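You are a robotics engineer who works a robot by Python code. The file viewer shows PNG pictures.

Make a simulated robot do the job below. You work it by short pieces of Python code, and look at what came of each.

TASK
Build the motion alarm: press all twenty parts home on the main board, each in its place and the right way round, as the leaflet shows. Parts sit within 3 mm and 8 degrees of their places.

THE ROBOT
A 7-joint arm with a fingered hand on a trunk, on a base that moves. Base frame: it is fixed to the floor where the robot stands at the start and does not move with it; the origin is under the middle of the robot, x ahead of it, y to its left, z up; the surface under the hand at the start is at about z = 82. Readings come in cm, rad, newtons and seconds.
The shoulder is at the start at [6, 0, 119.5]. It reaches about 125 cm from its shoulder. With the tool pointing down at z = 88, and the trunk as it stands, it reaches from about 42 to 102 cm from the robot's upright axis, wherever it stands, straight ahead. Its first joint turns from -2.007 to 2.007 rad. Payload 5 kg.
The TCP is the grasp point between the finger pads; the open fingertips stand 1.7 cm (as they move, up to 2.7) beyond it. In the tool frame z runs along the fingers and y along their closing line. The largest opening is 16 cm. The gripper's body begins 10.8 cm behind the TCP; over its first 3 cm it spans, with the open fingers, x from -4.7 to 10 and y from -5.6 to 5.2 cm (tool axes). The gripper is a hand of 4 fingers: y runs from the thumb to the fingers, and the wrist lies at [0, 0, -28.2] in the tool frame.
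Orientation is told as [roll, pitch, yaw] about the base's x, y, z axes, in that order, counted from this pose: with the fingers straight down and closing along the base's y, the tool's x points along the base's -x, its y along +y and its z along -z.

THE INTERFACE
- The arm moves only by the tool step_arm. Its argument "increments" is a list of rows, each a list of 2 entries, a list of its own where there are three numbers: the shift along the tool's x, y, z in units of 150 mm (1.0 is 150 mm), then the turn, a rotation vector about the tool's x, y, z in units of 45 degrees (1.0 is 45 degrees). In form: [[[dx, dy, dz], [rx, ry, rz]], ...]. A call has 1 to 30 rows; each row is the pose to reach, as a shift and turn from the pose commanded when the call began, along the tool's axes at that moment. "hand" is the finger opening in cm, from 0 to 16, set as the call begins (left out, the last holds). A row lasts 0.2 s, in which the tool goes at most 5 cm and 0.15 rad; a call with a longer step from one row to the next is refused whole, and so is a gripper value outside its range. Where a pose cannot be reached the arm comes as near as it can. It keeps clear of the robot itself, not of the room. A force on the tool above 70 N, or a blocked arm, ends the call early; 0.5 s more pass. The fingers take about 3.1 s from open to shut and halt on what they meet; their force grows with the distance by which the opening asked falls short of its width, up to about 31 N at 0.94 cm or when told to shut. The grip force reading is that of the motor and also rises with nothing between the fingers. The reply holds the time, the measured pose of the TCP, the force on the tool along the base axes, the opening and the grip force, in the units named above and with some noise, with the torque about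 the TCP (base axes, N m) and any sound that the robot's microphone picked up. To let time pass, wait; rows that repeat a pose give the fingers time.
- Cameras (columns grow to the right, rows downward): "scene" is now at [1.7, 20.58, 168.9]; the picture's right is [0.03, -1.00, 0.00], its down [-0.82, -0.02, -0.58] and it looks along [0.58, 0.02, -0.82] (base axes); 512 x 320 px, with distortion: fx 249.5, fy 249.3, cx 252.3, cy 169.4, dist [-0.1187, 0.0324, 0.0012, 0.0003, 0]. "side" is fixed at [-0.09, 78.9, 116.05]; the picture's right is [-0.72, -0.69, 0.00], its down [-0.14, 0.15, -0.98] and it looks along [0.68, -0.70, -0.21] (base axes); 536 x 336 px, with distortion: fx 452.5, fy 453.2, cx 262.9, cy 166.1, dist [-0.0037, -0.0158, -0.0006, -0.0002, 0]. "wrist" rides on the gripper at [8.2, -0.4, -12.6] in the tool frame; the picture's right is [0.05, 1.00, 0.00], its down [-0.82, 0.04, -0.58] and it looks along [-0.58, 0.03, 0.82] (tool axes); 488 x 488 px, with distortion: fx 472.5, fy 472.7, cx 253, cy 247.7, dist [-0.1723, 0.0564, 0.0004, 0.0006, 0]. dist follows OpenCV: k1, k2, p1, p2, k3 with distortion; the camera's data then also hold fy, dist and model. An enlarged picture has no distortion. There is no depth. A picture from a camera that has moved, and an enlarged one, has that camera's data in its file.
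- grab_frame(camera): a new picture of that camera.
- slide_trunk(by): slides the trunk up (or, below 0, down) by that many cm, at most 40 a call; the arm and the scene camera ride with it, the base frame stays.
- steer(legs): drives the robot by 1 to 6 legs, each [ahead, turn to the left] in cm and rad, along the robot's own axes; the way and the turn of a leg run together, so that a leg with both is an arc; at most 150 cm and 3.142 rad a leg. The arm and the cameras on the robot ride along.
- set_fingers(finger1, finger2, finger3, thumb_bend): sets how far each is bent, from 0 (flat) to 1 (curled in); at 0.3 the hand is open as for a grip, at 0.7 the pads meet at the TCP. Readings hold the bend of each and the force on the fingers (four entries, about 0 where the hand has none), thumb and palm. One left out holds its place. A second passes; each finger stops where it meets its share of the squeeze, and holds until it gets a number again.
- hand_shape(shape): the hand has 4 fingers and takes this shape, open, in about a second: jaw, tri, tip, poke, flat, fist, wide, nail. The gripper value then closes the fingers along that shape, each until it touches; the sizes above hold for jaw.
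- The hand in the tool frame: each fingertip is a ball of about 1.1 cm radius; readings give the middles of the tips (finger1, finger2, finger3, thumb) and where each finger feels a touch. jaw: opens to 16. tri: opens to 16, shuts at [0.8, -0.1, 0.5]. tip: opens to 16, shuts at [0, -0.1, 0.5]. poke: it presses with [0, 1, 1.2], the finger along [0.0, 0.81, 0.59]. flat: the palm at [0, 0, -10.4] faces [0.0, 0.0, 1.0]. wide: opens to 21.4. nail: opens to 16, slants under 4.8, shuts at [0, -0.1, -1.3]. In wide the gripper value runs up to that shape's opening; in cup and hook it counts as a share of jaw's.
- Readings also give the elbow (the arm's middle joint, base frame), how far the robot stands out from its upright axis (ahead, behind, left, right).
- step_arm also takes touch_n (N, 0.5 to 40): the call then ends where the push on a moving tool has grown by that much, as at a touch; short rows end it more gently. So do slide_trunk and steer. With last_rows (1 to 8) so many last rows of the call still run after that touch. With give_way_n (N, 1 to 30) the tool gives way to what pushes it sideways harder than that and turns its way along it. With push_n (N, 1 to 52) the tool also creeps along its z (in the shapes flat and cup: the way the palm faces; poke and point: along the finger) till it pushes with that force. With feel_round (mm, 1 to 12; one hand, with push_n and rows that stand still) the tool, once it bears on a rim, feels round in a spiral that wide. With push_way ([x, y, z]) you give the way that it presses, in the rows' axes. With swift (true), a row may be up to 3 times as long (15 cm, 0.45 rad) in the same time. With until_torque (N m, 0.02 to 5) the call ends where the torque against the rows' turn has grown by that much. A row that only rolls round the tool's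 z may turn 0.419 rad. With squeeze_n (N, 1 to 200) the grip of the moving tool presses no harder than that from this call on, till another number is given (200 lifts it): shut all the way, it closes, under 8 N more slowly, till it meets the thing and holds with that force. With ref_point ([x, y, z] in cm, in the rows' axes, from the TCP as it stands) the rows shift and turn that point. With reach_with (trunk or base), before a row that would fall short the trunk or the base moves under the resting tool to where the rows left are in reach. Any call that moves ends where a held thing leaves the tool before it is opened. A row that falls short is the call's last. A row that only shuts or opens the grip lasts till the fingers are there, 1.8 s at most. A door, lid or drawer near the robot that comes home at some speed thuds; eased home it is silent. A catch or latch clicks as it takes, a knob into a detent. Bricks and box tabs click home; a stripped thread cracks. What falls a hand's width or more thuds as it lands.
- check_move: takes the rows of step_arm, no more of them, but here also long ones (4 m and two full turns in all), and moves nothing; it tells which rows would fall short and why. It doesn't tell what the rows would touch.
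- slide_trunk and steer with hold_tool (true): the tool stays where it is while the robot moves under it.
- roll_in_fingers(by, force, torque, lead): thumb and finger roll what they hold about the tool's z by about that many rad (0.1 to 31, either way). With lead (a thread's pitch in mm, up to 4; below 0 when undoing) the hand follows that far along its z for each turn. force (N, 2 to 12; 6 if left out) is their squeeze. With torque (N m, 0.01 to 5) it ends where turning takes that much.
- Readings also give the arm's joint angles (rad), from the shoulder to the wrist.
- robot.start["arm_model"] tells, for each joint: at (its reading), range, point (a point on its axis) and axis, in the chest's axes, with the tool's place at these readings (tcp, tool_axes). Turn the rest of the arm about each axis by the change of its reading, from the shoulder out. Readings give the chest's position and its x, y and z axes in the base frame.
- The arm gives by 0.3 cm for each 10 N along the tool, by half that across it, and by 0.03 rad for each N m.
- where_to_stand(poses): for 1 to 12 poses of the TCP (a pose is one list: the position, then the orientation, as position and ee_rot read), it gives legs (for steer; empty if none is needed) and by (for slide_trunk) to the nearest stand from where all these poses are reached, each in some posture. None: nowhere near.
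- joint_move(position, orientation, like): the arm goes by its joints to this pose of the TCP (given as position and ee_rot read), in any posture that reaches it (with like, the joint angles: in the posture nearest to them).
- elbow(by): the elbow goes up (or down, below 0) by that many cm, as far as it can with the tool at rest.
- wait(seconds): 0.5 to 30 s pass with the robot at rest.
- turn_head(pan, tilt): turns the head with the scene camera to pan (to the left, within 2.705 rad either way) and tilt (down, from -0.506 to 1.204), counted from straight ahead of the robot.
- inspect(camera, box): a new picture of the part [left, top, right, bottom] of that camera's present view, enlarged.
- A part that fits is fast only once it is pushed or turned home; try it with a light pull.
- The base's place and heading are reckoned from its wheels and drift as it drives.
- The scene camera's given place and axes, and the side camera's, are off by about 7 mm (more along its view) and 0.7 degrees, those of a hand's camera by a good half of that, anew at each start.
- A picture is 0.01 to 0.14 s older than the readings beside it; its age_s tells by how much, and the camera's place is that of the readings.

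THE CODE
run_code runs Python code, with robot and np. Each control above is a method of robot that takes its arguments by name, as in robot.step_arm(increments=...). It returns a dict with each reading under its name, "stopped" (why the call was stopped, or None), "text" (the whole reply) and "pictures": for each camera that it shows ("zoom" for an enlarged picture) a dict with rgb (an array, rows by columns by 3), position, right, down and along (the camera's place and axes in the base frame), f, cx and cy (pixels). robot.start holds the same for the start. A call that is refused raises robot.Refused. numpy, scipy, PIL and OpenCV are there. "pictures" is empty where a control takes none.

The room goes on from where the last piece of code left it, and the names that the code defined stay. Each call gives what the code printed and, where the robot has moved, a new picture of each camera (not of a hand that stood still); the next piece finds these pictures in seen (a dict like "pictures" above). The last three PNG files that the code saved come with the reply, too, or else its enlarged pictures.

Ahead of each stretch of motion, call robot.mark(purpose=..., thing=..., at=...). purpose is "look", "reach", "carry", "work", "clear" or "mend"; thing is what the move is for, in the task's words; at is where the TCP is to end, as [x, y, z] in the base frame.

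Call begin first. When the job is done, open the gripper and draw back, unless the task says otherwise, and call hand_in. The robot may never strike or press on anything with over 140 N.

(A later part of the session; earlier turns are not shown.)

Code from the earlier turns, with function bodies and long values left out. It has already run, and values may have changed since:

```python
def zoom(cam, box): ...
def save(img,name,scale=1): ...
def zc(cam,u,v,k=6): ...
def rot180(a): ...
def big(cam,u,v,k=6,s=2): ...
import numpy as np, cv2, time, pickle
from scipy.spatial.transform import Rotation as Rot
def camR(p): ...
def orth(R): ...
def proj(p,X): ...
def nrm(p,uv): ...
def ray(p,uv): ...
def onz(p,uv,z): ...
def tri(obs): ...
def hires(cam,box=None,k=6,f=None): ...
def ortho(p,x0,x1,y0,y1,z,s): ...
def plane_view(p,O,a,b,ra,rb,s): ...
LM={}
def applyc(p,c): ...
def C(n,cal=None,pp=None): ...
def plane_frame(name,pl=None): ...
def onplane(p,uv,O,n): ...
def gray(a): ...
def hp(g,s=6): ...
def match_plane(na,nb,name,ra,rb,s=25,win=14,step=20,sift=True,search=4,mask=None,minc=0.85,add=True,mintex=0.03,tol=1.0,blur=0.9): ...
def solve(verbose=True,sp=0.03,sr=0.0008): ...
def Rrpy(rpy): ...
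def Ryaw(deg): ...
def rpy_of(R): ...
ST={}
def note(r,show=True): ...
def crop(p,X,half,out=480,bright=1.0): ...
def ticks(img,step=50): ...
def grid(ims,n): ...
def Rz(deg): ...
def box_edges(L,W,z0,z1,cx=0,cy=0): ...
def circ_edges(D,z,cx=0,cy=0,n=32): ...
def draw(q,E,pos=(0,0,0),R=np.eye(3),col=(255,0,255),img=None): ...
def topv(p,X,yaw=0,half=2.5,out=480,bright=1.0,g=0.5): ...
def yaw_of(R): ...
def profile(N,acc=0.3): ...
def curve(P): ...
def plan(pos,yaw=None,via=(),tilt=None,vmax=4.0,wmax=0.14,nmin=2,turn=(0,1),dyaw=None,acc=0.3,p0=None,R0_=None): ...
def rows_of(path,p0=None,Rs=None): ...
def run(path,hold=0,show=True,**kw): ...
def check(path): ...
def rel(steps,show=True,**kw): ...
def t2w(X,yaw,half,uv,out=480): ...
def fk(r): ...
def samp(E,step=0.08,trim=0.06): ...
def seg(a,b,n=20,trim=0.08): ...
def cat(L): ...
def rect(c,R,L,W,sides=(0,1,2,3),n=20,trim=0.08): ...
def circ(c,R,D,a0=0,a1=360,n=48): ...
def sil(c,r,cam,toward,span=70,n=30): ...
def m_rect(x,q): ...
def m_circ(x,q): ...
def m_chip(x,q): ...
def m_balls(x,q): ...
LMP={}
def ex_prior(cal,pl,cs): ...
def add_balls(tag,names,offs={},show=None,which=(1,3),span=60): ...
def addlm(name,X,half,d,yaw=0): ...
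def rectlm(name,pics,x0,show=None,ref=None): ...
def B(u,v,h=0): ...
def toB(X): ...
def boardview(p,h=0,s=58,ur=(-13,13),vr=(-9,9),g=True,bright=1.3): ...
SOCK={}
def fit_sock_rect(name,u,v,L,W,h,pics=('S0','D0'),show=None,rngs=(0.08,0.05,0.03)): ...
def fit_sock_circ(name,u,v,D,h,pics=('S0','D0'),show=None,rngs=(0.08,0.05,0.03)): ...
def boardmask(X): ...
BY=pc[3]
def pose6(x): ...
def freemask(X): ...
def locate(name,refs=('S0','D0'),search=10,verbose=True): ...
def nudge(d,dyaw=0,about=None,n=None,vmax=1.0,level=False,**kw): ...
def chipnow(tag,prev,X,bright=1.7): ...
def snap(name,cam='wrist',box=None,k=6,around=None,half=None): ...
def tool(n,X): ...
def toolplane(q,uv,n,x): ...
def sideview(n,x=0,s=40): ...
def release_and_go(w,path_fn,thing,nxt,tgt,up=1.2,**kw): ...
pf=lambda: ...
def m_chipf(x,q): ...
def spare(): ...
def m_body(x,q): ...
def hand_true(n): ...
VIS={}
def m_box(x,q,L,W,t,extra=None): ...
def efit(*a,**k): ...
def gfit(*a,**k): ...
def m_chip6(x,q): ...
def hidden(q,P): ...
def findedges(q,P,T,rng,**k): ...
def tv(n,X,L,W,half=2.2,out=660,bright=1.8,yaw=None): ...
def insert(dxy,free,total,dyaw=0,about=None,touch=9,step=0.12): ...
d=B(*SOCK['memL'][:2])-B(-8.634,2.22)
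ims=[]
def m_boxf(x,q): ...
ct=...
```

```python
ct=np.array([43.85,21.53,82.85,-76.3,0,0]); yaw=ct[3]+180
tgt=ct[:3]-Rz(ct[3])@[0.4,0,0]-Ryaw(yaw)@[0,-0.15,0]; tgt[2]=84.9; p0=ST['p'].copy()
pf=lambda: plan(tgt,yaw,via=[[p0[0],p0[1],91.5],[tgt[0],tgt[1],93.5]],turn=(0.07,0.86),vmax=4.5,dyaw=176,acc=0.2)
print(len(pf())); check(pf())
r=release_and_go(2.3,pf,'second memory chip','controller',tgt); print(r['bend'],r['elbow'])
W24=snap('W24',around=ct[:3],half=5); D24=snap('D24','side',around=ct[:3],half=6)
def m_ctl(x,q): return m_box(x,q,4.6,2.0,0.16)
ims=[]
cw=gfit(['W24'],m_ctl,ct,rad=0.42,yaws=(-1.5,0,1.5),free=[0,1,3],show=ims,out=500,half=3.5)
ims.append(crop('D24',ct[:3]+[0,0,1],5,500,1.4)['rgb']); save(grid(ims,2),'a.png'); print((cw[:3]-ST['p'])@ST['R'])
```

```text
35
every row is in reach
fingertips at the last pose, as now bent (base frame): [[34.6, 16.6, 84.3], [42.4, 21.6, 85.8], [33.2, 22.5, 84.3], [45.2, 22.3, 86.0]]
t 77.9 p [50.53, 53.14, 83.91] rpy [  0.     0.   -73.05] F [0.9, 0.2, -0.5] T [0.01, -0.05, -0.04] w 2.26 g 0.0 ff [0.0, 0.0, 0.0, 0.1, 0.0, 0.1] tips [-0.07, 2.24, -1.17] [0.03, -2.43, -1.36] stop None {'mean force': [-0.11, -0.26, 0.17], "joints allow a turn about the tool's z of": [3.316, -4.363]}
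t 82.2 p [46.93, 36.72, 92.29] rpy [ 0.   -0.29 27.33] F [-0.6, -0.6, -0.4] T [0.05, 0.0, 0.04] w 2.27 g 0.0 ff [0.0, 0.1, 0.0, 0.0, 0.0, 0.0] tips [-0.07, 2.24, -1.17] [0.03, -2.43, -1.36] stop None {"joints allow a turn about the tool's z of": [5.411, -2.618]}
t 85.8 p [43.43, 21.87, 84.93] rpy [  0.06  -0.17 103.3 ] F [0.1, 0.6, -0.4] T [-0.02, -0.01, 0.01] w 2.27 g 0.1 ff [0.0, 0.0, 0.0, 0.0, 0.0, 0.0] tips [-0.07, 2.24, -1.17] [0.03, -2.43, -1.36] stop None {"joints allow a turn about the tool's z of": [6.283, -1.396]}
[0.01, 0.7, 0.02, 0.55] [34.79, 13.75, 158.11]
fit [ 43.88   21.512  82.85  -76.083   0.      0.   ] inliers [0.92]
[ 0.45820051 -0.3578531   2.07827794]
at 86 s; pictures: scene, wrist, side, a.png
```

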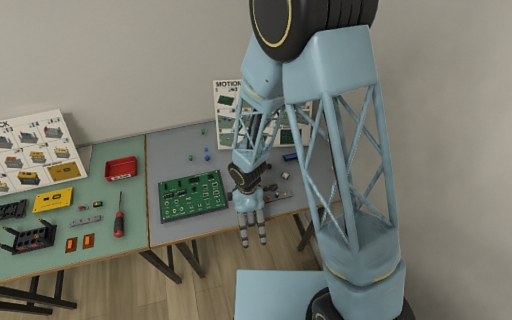

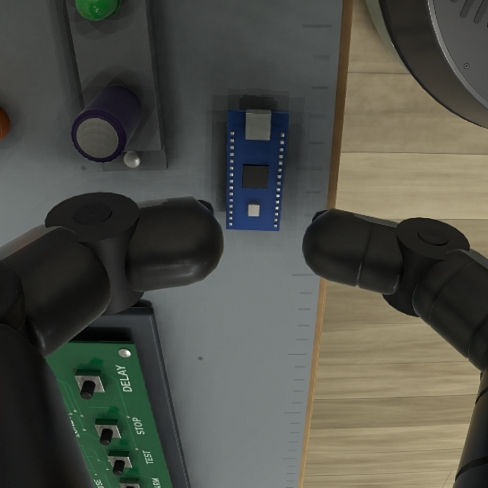

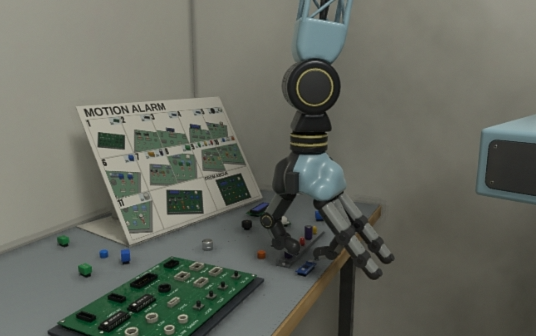

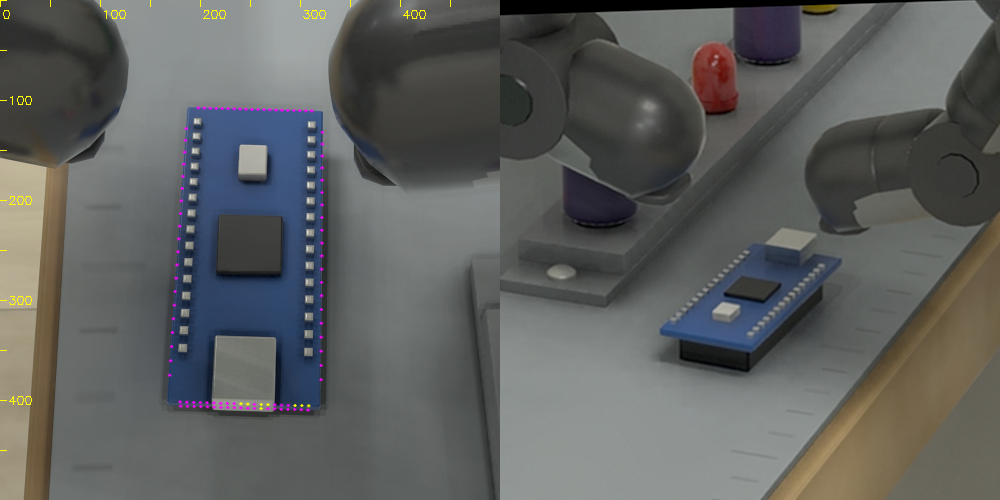

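```python
def hand_fix(tag):
    """offset of the real hand from its reading, from the fingertip balls in the wrist and side pictures"""
    import io,contextlib
    with contextlib.redirect_stdout(io.StringIO()): add_balls('bb_',['W'+tag,'D'+tag],{})
    o=[]
    for i in (1,3):
        X,e=tri([(C(n),uv) for n,uv in LM.pop(f'bb_{i}').items()]); X0=LMP.pop(f'bb_{i}')[0]; o.append(X-X0); print('ball',i,tool('W'+tag,X).round(2),'z',X[2].round(2),'err',(X-X0).round(2),np.round(e,2))
    return np.mean(o,0)
cj=efit(['W24','D24'],m_ctl,cw,free=[0,1,2,3],rngs=(0.1,0.05,0.03)); hand_fix('24')
d=ST['R']@np.array([0.05,-0.358+0.2,0]); d[2]=cj[2]-0.33-ST['p'][2]
robot.mark(purpose='reach',thing='controller',at=(ST['p']+d).tolist())
r=nudge(d,cw[3]+180-yaw_of(ST['R']),vmax=1.0)
W25=snap('W25',around=cj[:3],half=3.5); D25=snap('D25','side',around=cj[:3],half=4); hand_fix('25')
save(np.hstack([crop('W25',cj[:3],3,560,1.5)['rgb'],crop('D25',cj[:3],3,560,1.5)['rgb']]),'a.png')
```

```text
fit [ 43.886  21.486  82.891 -76.128   0.      0.   ] inliers [0.89, 0.51]
ball 1 [-0.06  2.25 -1.17] z 86.11 err [-0.   -0.01  0.  ] [0.01 0.01]
ball 3 [ 0.04 -2.48 -1.41] z 86.34 err [0.05 0.   0.05] [0.06 0.06]
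t 86.9 p [43.53, 21.86, 82.57] rpy [  0.11  -0.17 103.65] F [0.1, -0.3, -0.1] T [0.0, -0.01, -0.01] w 2.27 g 0.0 ff [0.0, 0.0, 0.1, 0.0, 0.1, 0.0] tips [-0.07, 2.24, -1.17] [0.03, -2.43, -1.36] stop None {"joints allow a turn about the tool's z of": [6.283, -1.396]}
ball 1 [-0.12  2.21 -1.13] z 83.71 err [ 0.02  0.05 -0.04] [0.02 0.02]
ball 3 [-0.06 -2.53 -1.44] z 84.01 err [0.08 0.11 0.08] [0.02 0.02]
at 87 s; pictures: scene, wrist, side, a.png
```

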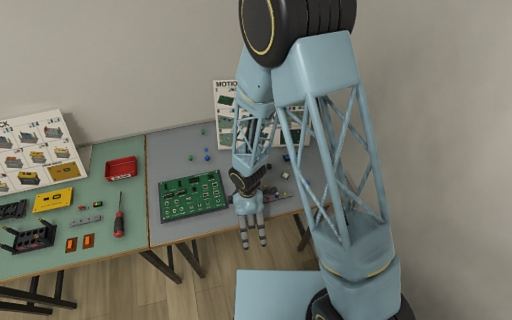

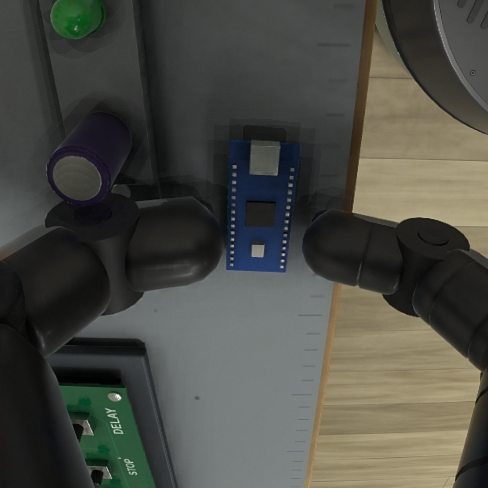

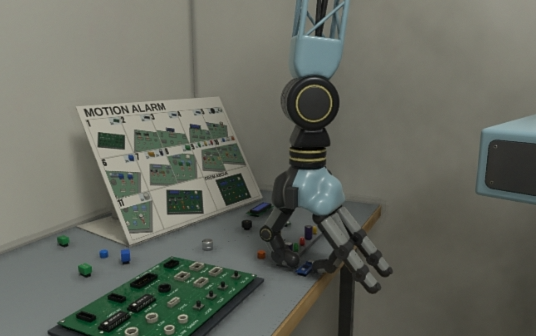

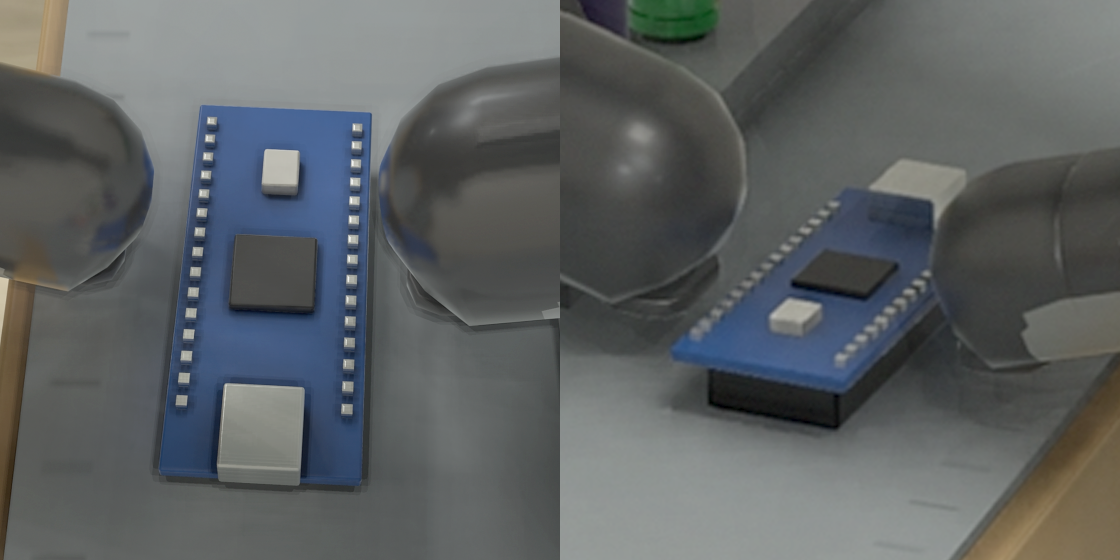

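```python
r=rel([[0,0,0]],hand=0,squeeze_n=8); print(r['bend'])
W26=snap('W26',around=cj[:3],half=3.5); D26=snap('D26','side',around=cj[:3],half=4)
ims=[]
cg=gfit(['W26','D26'],m_ctl,cj,rad=0.24,axes=(0,1,2),yaws=(-1.5,0,1.5),show=ims,out=520,half=3); print((cg[:3]-ST['p'])@ST['R'])
save(grid(ims,2),'a.png')
```

```text
t 88.2 p [43.51, 21.86, 82.61] rpy [  0.06  -0.17 103.65] F [0.6, -0.3, 1.2] T [0.02, -0.01, 0.03] w 0.92 g 6.3 ff [0.0, 3.2, 0.1, 0.0, 5.9, 0.1] tips [0.0, 1.46, -1.27] [-0.03, -1.85, -1.42] stop None {'mean force': [-0.27, -0.01, 0.42], 'touch': [None, [-0.03, 0.73, -0.22], None, [-0.27, -1.34, -0.14]], "joints allow a turn about the tool's z of": [6.283, -1.396]}
[0.08, 0.73, 0.09, 0.58]
fit [ 43.993  21.515  82.957 -76.846  -3.065  -0.513] inliers [0.71, 0.45]
[ 0.4482868  -0.38719932 -0.34870069]
at 88 s; pictures: scene, wrist, side, a.png
```

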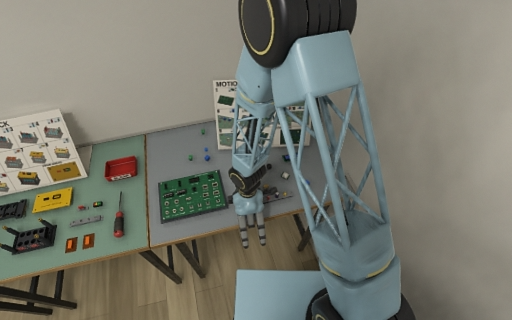

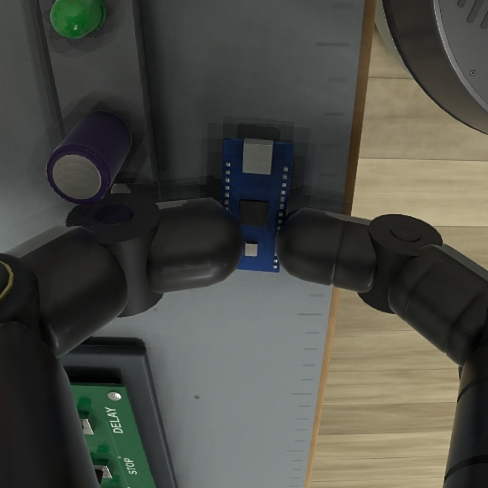

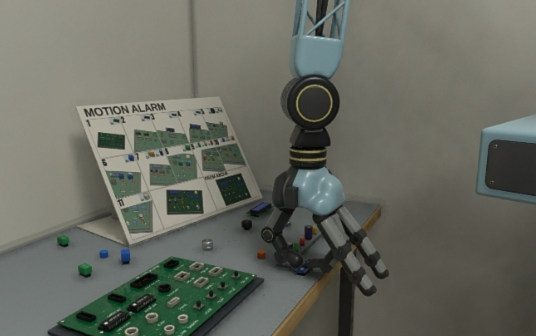

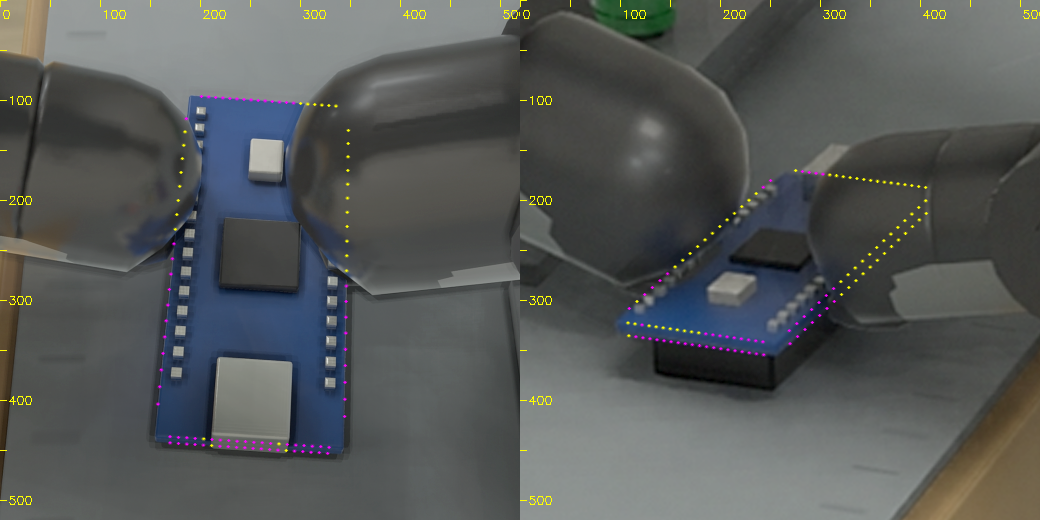

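```python
X=ST['p']+ST['R']@[0,-1.1,-0.3]
save(np.hstack([crop('D25',X,1.5,500,2.0)['rgb'],crop('D26',X,1.5,500,2.0)['rgb'],crop('W26',X,1.3,500,2.0)['rgb']]),'a.png'); hand_fix('26')
```

```text
ball 1 [-0.1   1.39 -1.19] z 83.8 err [ 0.04  0.11 -0.08] [0.05 0.05]
ball 3 [-0.07 -1.95 -1.43] z 84.04 err [0.08 0.06 0.01] [0.03 0.03]
at 88 s; pictures: a.png
```

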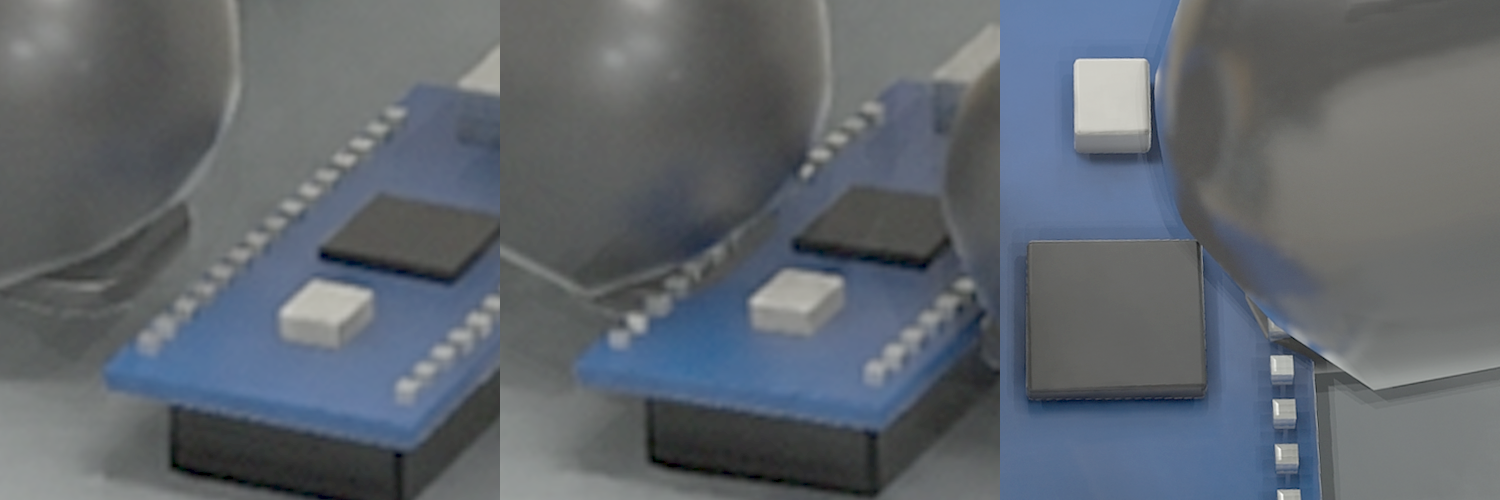

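```python
robot.mark(purpose='mend',thing='controller',at=(ST['p']-[0,0,0.2]).tolist())
r=rel([[0,0,0],[0.05,0,-0.1],[0.05,0,-0.17]],hand=2.1)
r=rel([[0,0,0]],hand=0,squeeze_n=8); print(r['bend'])
W27=snap('W27',around=cj[:3],half=3.5); D27=snap('D27','side',around=cj[:3],half=4); hand_fix('27')
X=ST['p']+ST['R']@[0,-0.3,-0.3]
save(np.hstack([crop('W27',X,2.6,560,1.6)['rgb'],crop('D27',X,2.3,560,1.8)['rgb']]),'a.png')
```

```text
t 89.9 p [43.66, 21.86, 82.63] rpy [ -0.17  -0.23 103.76] F [-0.7, -1.0, 6.4] T [-0.02, -0.09, -0.02] w 2.26 g 0.1 ff [0.0, 0.0, 0.1, 0.0, 14.1, 0.1] tips [-0.02, 2.05, -1.12] [0.01, -2.36, -1.5] stop None {'touch': [None, None, None, [0.25, -1.49, -0.41]], "joints allow a turn about the tool's z of": [6.283, -1.396]}
t 91.6 p [43.94, 21.94, 82.69] rpy [ -0.29  -0.23 103.76] F [3.6, 1.2, 10.0] T [0.03, -0.11, 0.01] w 0.37 g 0.1 ff [0.0, 2.6, 0.0, 0.1, 16.2, 0.0] tips [0.01, 1.27, -1.04] [0.0, -1.58, -1.39] stop None {'mean force': [2.47, 0.1, 7.17], 'touch': [None, [-0.07, 0.64, -0.25], None, [0.06, -1.2, -0.23]], "joints allow a turn about the tool's z of": [6.283, -1.396]}
[0.01, 0.73, 0.02, 0.6]
ball 1 [-0.11  1.35 -1.02] z 83.71 err [-0.11  0.1  -0.02] [0.07 0.07]
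ball 3 [-0.06 -1.54 -1.4 ] z 84.1 err [-0.05  0.05  0.01] [0.08 0.08]
at 92 s; pictures: scene, wrist, side, a.png
```

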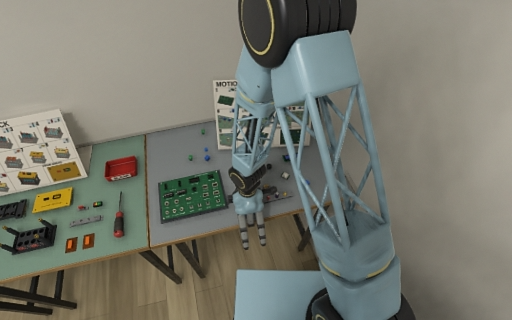

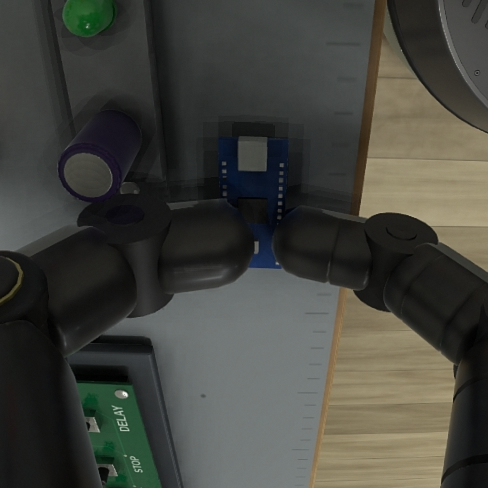

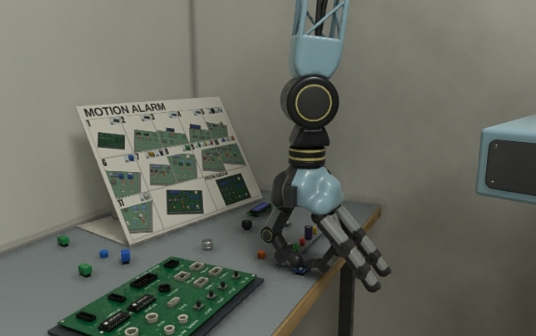

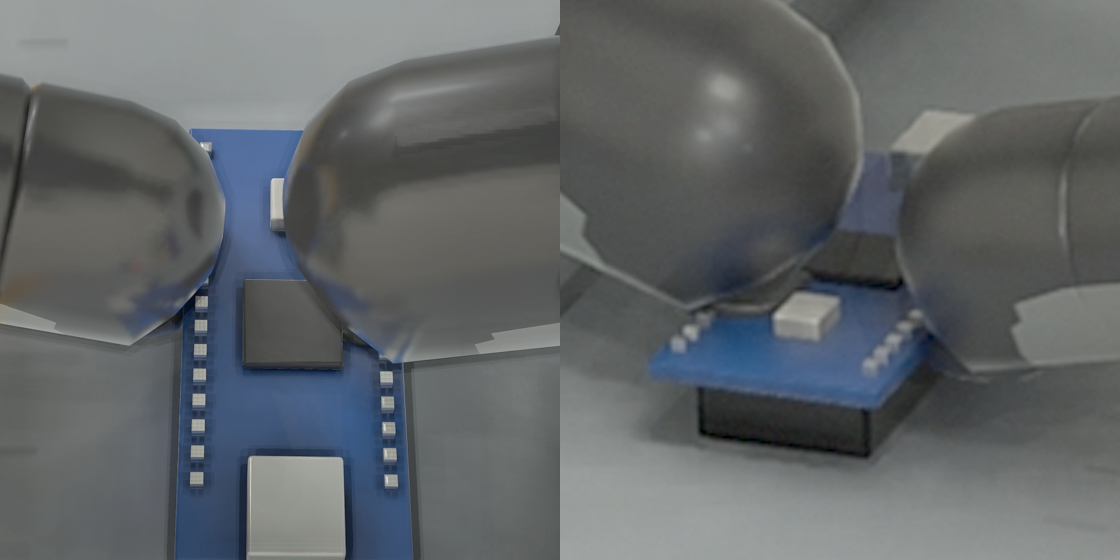

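```python
r=rel([[0,0,0.25],[0,0,0.5]])
r=rel([[0,0,0.15],[0,0,0.35]],hand=2.5,squeeze_n=200)
W28=snap('W28',around=cj[:3],half=4); D28=snap('D28','side',around=cj[:3],half=4); eh=hand_fix('28')
ims=[]
cj=gfit(['W28','D28'],m_ctl,[44.3,21.6,82.85,-76.3,0,0],rad=0.48,yaws=(-4,-2,0,2,4),free=[0,1,2,3],show=ims,out=520,half=3); print((cj[:3]-ST['p'])@ST['R'])
save(grid(ims,2),'a.png')
```

```text
t 92.5 p [43.74, 21.89, 82.88] rpy [ -0.06  -0.17 103.76] F [0.8, -0.7, 0.1] T [-0.03, 0.01, 0.02] w 0.32 g 5.8 ff [0.0, 6.8, 0.0, 0.0, 10.1, 0.0] tips [-0.07, 1.41, -1.11] [0.03, -1.41, -1.28] stop None {'touch': [None, [-0.23, 0.77, -0.18], None, [0.3, -0.64, -0.21]], "joints allow a turn about the tool's z of": [6.283, -1.396]}
t 93.4 p [43.53, 21.86, 83.28] rpy [  0.06  -0.17 103.76] F [0.2, -0.6, 0.2] T [-0.02, 0.0, -0.04] w 2.29 g 0.1 ff [0.0, 0.0, 0.0, 0.1, 7.6, 0.0] tips [-0.08, 2.31, -1.22] [0.05, -2.7, -1.33] stop None {'touch': [None, None, None, [0.39, -2.02, -0.11]], "joints allow a turn about the tool's z of": [6.283, -1.396]}
ball 1 [-0.11  2.3  -1.19] z 84.47 err [ 0.01  0.03 -0.03] [0.02 0.02]
ball 3 [-0.11 -2.74 -1.09] z 84.37 err [-0.    0.17 -0.24] [0.01 0.01]
fit [ 44.852  22.068  82.782 -72.779   0.      0.   ] inliers [0.34, 0.33]
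[ 0.11412803 -1.33378356  0.4966558 ]
at 94 s; pictures: scene, wrist, side, a.png
```

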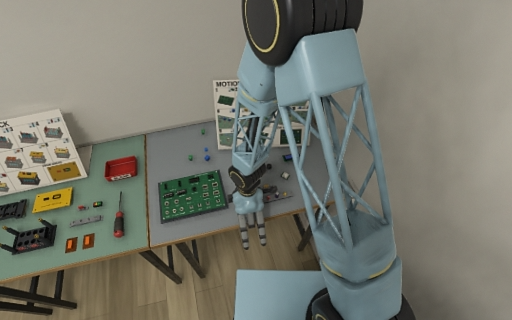

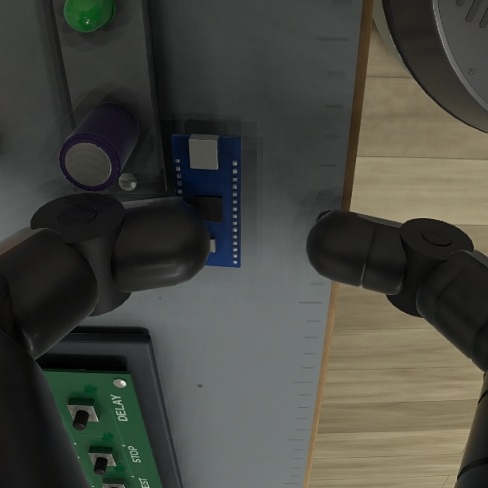

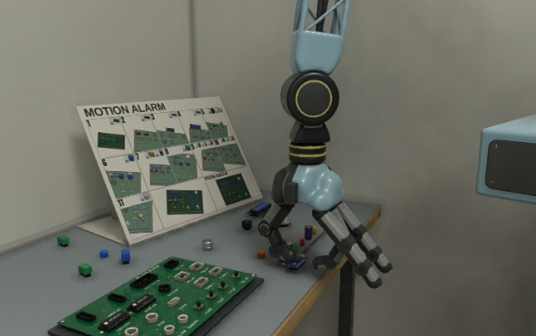

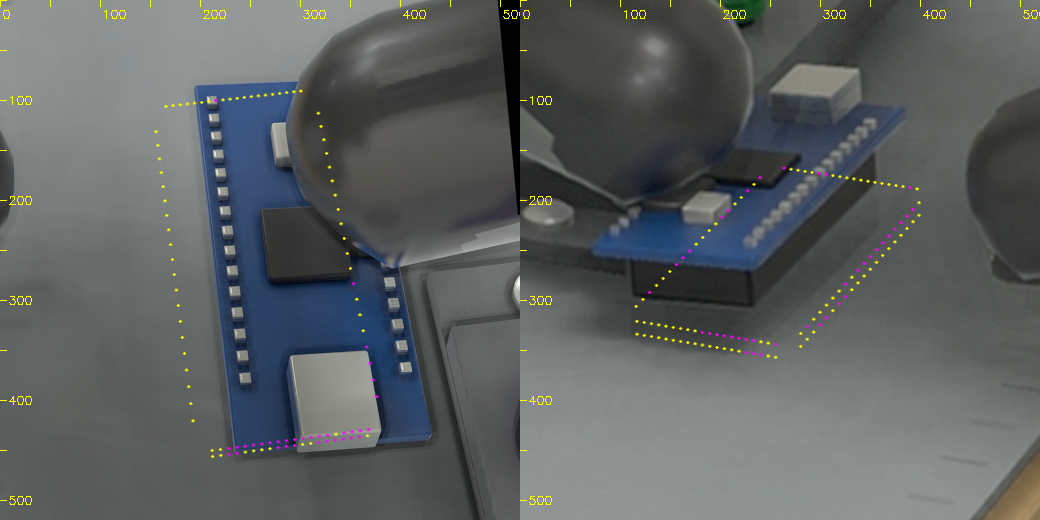

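```python
ims=[]
def m_ctl2(x,q):
    c,R=pose6(x); return m_box(x,q,4.6,2.0,0.16)
qa=crop('W28',cj[:3],3,520,1.5); qb=crop('D28',cj[:3],3,520,1.5)
cs=[]
for a,b in [((195,87),(762-520,262)),((235,456),(905-520,108))]:
    X,e=tri([(qa,np.array(a,float)),(qb,np.array(b,float))]); cs.append(X); print(X,e)
yw=np.degrees(np.arctan2(*(cs[1]-cs[0])[[1,0]])); c0=(cs[0]+cs[1])/2+Rz(yw)@[0,1.0,0]
cs6=gfit(['W28','D28'],m_ctl,[*c0,yw,0,0],rad=0.18,axes=(0,1,2),yaws=(-1.5,0,1.5),rngs=(0.1,0.06,0.04,0.025),show=ims,out=520,half=3)
print((cs6[:3]-ST['p'])@ST['R'])
ims.append(crop('D28',ST['p']+ST['R']@[0,-2.4,-0.1],1.3,520,2.2)['rgb'])
save(grid(ims,3),'a.png')
```

```text
[43.80210233 23.74028998 83.65209805] [0.021495157769689063, 0.021495157769676664]
[45.09838852 19.29155888 83.67340412] [0.053171628606240966, 0.0531716286062419]
fit [ 45.403  21.796  83.537 -74.922  -4.426  -0.119] inliers [0.62, 0.44]
[ 0.50672665 -1.80333122 -0.2603601 ]
at 94 s; pictures: a.png
```

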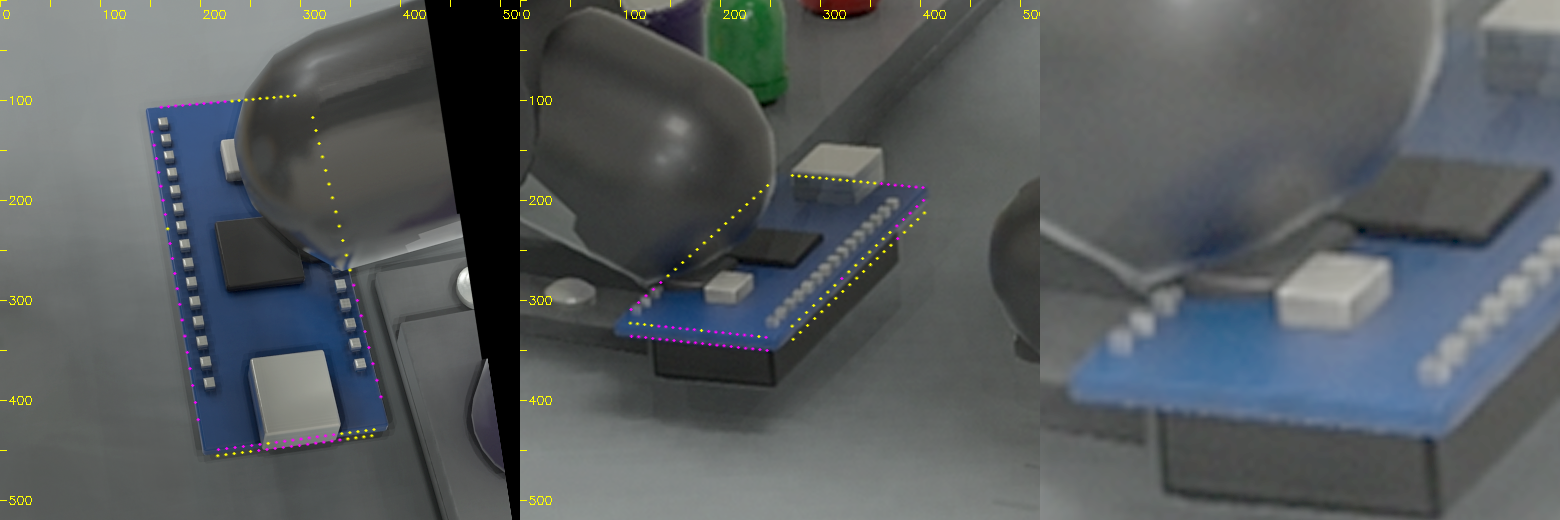

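```python
def in_tool(x,pt=None,Rt=None):
    pt=ST['p'] if pt is None else pt; Rt=ST['R'] if Rt is None else Rt
    c,R=pose6(x); return (c-pt)@Rt, Rt.T@R
def tool_for(g,c,yaw):
    Rt=Rz(yaw)@g[1].T; p=np.asarray(c)-Rt@g[0]; y=yaw_of(Rt); t=np.degrees(Rot.from_matrix(Ryaw(y).T@Rt).as_rotvec())
    return p,y,t[:2]
def part_from(g,pt,Rt):
    R=Rt@g[1]; y,p_,r_=Rot.from_matrix(R).as_euler('ZYX',degrees=True); return np.array([*(pt+Rt@g[0]),y,r_,p_])
G=in_tool(cs6)
tgt,yw,tl=tool_for(G,B(*SOCK['ctrl'][:2],0.57+0.76+0.8),BY+180); print(tgt,yw,tl)
p0=ST['p'].copy()
path=plan(tgt,yw,via=[[p0[0]-0.5,p0[1],91],[tgt[0],tgt[1],90.5]],tilt=tl,dyaw=-176,turn=(0.12,0.9),vmax=3.5,acc=0.2); print(len(path))
robot.mark(purpose='carry',thing='controller',at=tgt.tolist())
r=run(path,hold=1)
if not r['stopped']:
    W29=snap('W29',box=[0,60,400,440]); D29=snap('D29','side',around=ST['p'],half=6); locate('W29')
    ims=[]; pt,Rt=hand_true('W29')
    ch=gfit(['W29','D29'],m_ctl,part_from(G,pt,Rt),axes=(0,1,2),rad=0.18,yaws=(-1.5,0,1.5),show=ims,out=500,bright=1.7,half=3)
    print('in board',toB(ch[:3]),(ch[3]-BY)%360-180,'in tool',(ch[:3]-pt)@Rt,'tcp err',pt-ST['p'])
    ims.append(tv('W29',ch[:3],4.6,2.0,2.8,500))
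    save(grid(ims,3),'a.png')
```

```text
[59.54512184 44.24454775 85.42318195] -74.43753679905493 [ 4.36481181 -0.39096031]
36
t 98.0 p [51.67, 33.5, 90.66] rpy [-2.64 -0.11  8.94] F [0.0, 0.4, -0.1] T [-0.01, 0.02, 0.01] w 2.5 g 0.1 ff [0.0, 0.0, 0.0, 0.1, 6.4, 0.0] tips [-0.08, 2.31, -1.22] [0.03, -2.53, -1.44] stop None {'touch': [None, None, None, [0.25, -1.76, -0.19]], "joints allow a turn about the tool's z of": [5.061, -2.967]}
t 101.7 p [59.38, 44.15, 85.45] rpy [ -4.3   -0.29 -74.08] F [-0.4, 0.0, -0.1] T [-0.05, -0.02, -0.04] w 2.51 g 0.1 ff [0.1, 0.1, 0.1, 0.1, 5.2, 0.1] tips [-0.08, 2.31, -1.22] [0.03, -2.53, -1.44] stop None {'touch': [None, None, None, [0.29, -1.97, -0.25]], "joints allow a turn about the tool's z of": [3.316, -4.189]}
located W29 325 rms 0.0067 span [12.3  9.9] [ 0.156  -0.1734 -0.1255  0.0021  0.0012  0.0012]
fit [ 57.696  44.624  85.982 105.513  -0.04    0.967] inliers [0.58, 0.47]
in board [2.0290563  6.72710005 2.29540163] -1.3382452780095377 in tool [ 0.66561005 -1.68826846 -0.44221471] tcp err [ 0.08679843  0.28400058 -0.03097297]
at 102 s; pictures: scene, wrist, side, a.png
```

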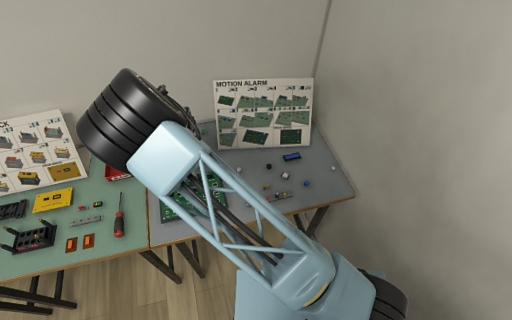

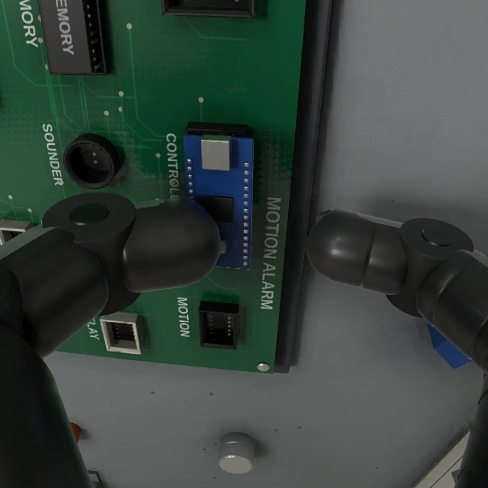

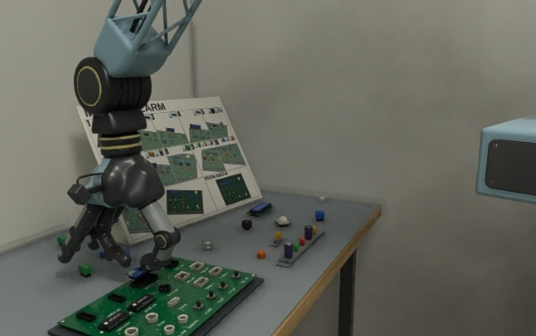

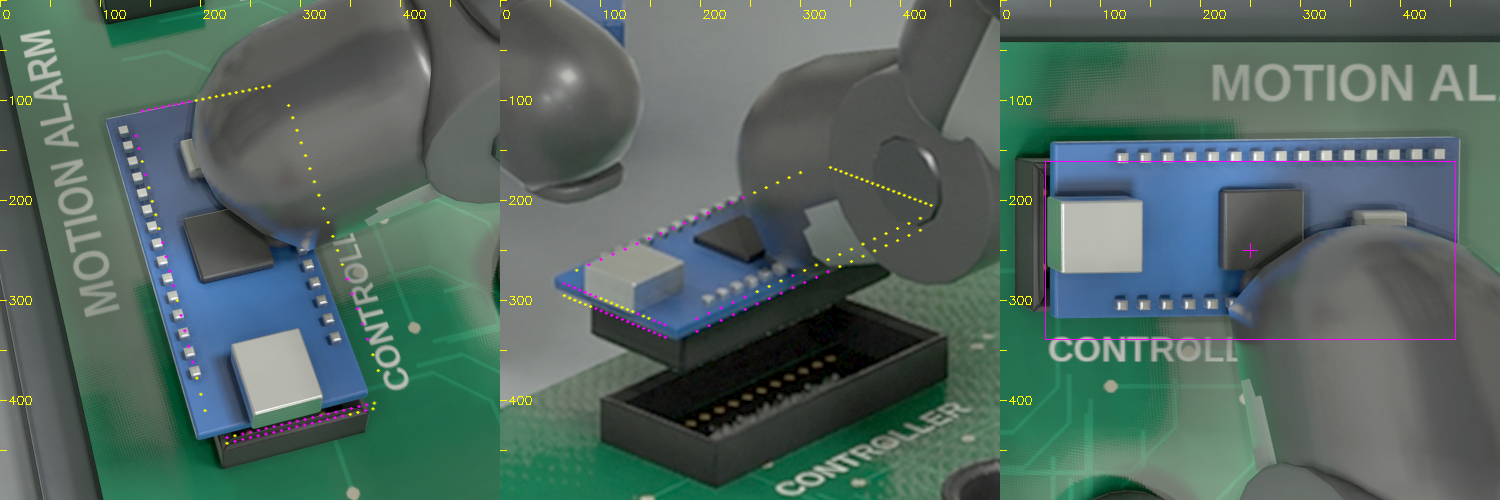

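```python
def recrop(n,model,x,half,out,br=1.7):
    VIS.clear(); q=C(n); P,T=model(x,q); return crop(q,(P.min(0)+P.max(0))/2,half,out,br)
qa=recrop('W29',m_ctl,ch,3,500); qb=recrop('D29',m_ctl,ch,3,500)
A,e1=tri([(qa,np.array([197,438.])),(qb,np.array([55,281.]))]); Bq,e2=tri([(qa,np.array([367,398.])),(qb,np.array([178,328.]))]); print(toB(A),toB(Bq),e1,e2)
c0=(A+Bq)/2+Rz(BY)@[2.3,0,0]
ims=[]
ch=efit(['W29','D29'],m_ctl,[*c0,BY+180.7,0,0],rngs=(0.06,0.04,0.025),show=ims,out=500,bright=1.7,half=3)
print('in board',toB(ch[:3]),(ch[3]-BY)%360-180,'in tool',(ch[:3]-pt)@Rt, SOCK['ctrl'])
save(grid(ims,2),'a.png')
```

```text
[-0.11246536  7.91667591  2.14172002] [-0.12026833  5.93966401  2.12786839] [0.01423383052305459, 0.014233830523066714] [0.04602154889883925, 0.04602154889883947]
fit [ 57.975  44.536  85.837 107.555  -1.249  -0.216] inliers [0.65, 0.43]
in board [2.19414604 6.9684235  2.15083578] 0.70375892402933 in tool [ 0.50500381 -1.43423053 -0.31548162] [2.37860556 6.62062768 0.57328584 4.17124422 1.89674685]
at 102 s; pictures: a.png
```

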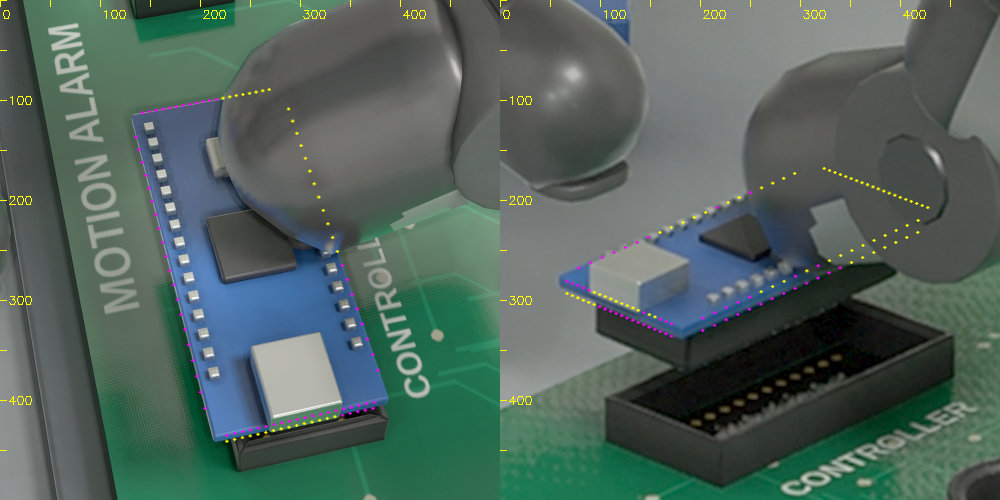

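```python
d=B(*SOCK['ctrl'][:2])-ch[:3]
robot.mark(purpose='work',thing='controller',at=(ST['p']+[d[0],d[1],-1.4]).tolist())
r=insert(d,0.6,1.8,dyaw=-0.7,about=ch[:3],touch=9)
W30=snap('W30',box=[0,60,400,440]); D30=snap('D30','side',around=B(2.38,6.62,0.6),half=4); locate('W30')
def tv(n,X,L,W,half=2.2,out=660,bright=1.8,yaw=None):
    im=topv(n,X,BY if yaw is None else yaw,half,out,bright,g=0); s=out/2/half; c=out/2
    if W is None: cv2.circle(im,(int(c*16),int(c*16)),int(L/2*s*16),(255,60,0),1,cv2.LINE_AA,4)
    else:
        k=(np.array([[c-L/2*s,c-W/2*s],[c+L/2*s,c-W/2*s],[c+L/2*s,c+W/2*s],[c-L/2*s,c+W/2*s]])*16).round().astype(np.int32)
        cv2.polylines(im,[k],True,(255,60,0),1,cv2.LINE_AA,4)
    cv2.drawMarker(im,(int(c),int(c)),(255,0,255),cv2.MARKER_CROSS,15,1)
    return ticks(im)
save(np.hstack([tv('W30',B(2.379,6.62,0.77),4.6,2.0,2.8,out=560),crop('D30',B(2.38,6.62,0.5),3,560,1.7)['rgb']]),'a.png')
```

```text
t 105.1 p [59.01, 44.01, 84.14] rpy [ -4.35  -0.34 -74.6 ] F [-0.6, -1.8, 3.3] T [-0.06, 0.03, 0.03] w 2.47 g 0.0 ff [0.1, 0.0, 0.1, 0.1, 11.4, 0.0] tips [-0.08, 2.31, -1.22] [0.03, -2.53, -1.44] stop stopped in row 13: the force on the tool changed by as much as was asked; the commanded pose now lies on the row's line, as far along as the tool got {'touch': [None, None, None, [0.26, -1.91, -0.12]], "joints allow a turn about the tool's z of": [3.316, -4.189], 'heard': 'snap', 'stopped in row 13': "the force on the tool changed by as much as was asked; the commanded pose now lies on the row's line, as far along as the tool got"}
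located W30 321 rms 0.0067 span [12.2  9.7] [ 0.1486 -0.01   -0.0607  0.0028  0.0007 -0.0001]
at 105 s; pictures: scene, wrist, side, a.png
```

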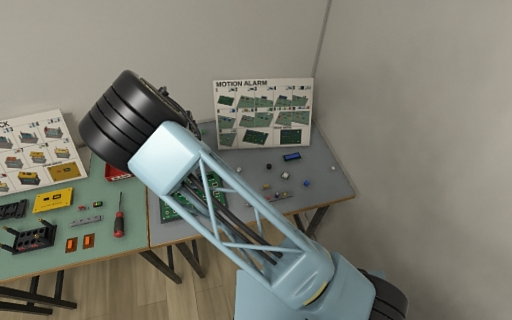

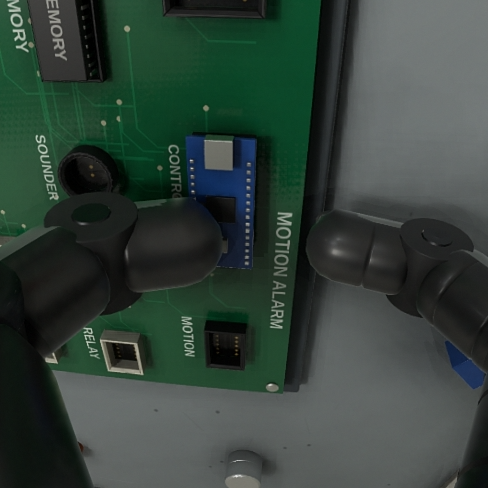

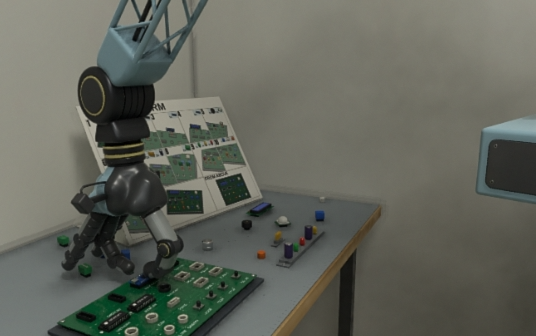

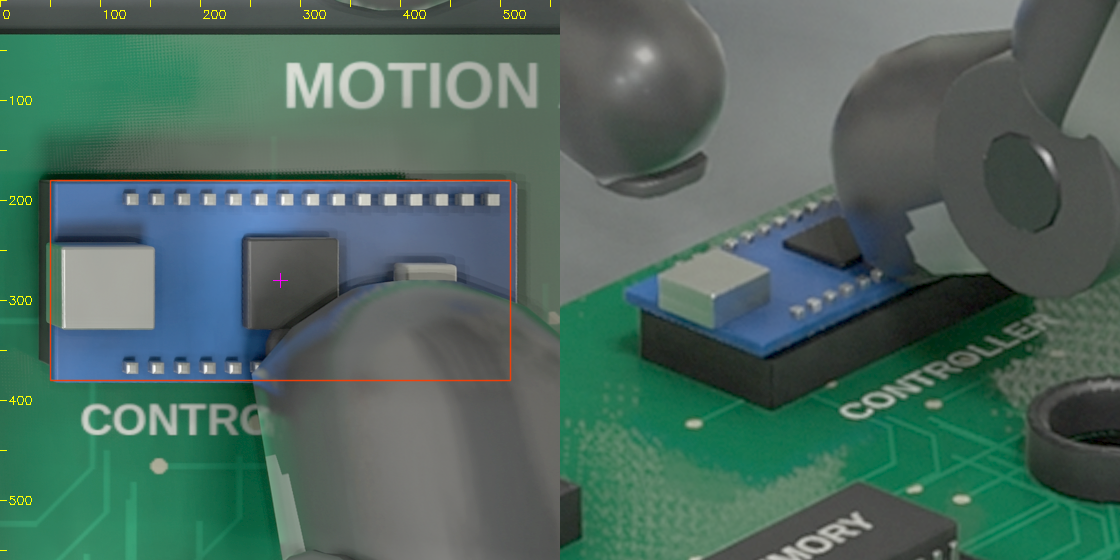

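```python
v=Rz(BY)[:,1]
robot.mark(purpose='clear',thing='controller',at=(ST['p']-v*1.15).tolist())
r=rel([-v*0.165*i+[0,0,0.01*i] for i in range(1,8)],touch_n=12)
W31=snap('W31',box=[0,60,400,440]); D31=snap('D31','side',around=B(2.38,6.62,0.6),half=14)
import copy
m=match_plane('D31','D0','board',(-61,-29),(-63,-38),s=25,win=9,step=9,minc=0.85,sift=False,search=10,mask=freemask,add=False)
locate('W31')
save(np.hstack([tv('W31',B(2.379,6.62,0.8),4.6,2.0,2.8,out=560),crop('D31',B(2.38,6.62,0.5),3,560,1.7)['rgb']]),'a.png')
```

```text
t 107.2 p [57.93, 43.8, 84.1] rpy [ -4.3   -0.23 -74.6 ] F [0.0, -0.1, -0.7] T [0.01, -0.02, 0.01] w 2.6 g 0.0 ff [0.0, 0.0, 0.0, 0.0, 0.0, 0.0] tips [-0.08, 2.31, -1.22] [-0.05, -2.76, -1.38] stop None {"joints allow a turn about the tool's z of": [3.316, -4.189]}
match D31 D0 board 646 of 669 mean shift cm [-0.001  0.001]
located W31 316 rms 0.0068 span [12.3 10.3] [ 0.1404 -0.0093 -0.0459  0.0013  0.0007  0.0009]
at 107 s; pictures: scene, wrist, side, a.png
```

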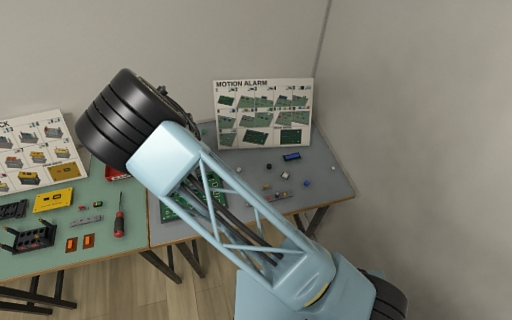

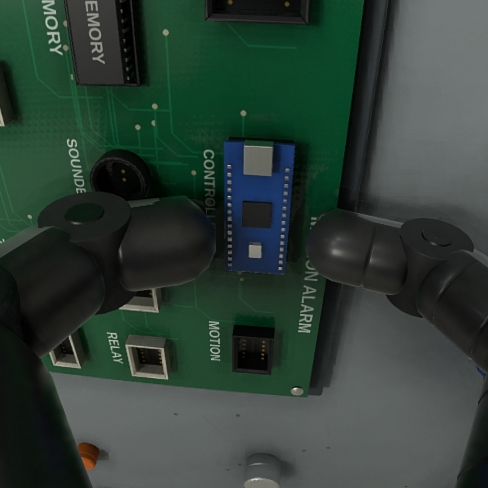

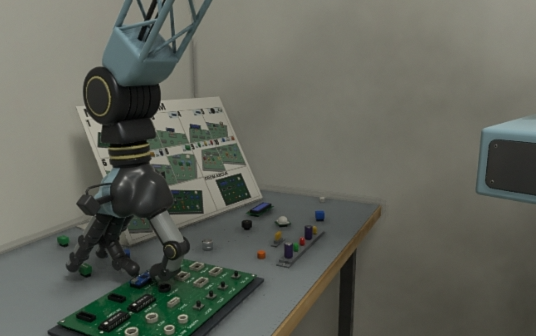

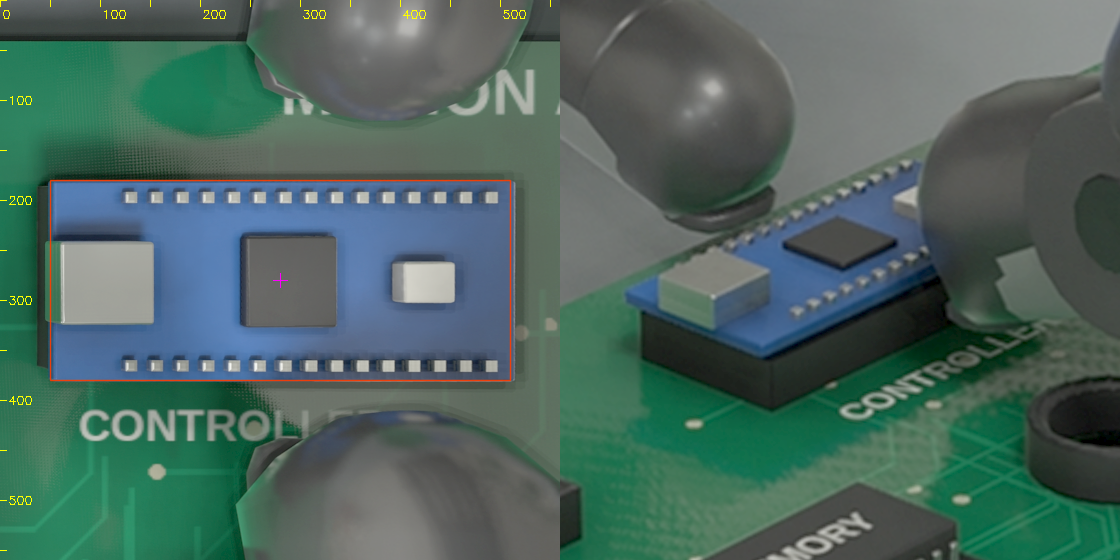

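```python
O,a,b,n=plane_frame('leaf')
lv=plane_view(C('D0'),O,a,b,(8,21),(5,15.5),62); lv2=plane_view(C('S0'),O,a,b,(8,21),(5,15.5),62)
br=lambda im,g=1.4:(255*(im/255.)**(1/g)).astype(np.uint8)
save(np.hstack([ticks(br(lv)),ticks(br(lv2))]),'a.png')
X=np.array([71.6,3.4,83.6])
save(np.vstack([topv('S0',X,BY,5,760,1.4,g=1)[160:600],crop('D0',X-[0,0,0.7],4.5,760,1.6)['rgb'][160:600]]),'b.png')
```

```text
at 107 s; pictures: a.png, b.png
```

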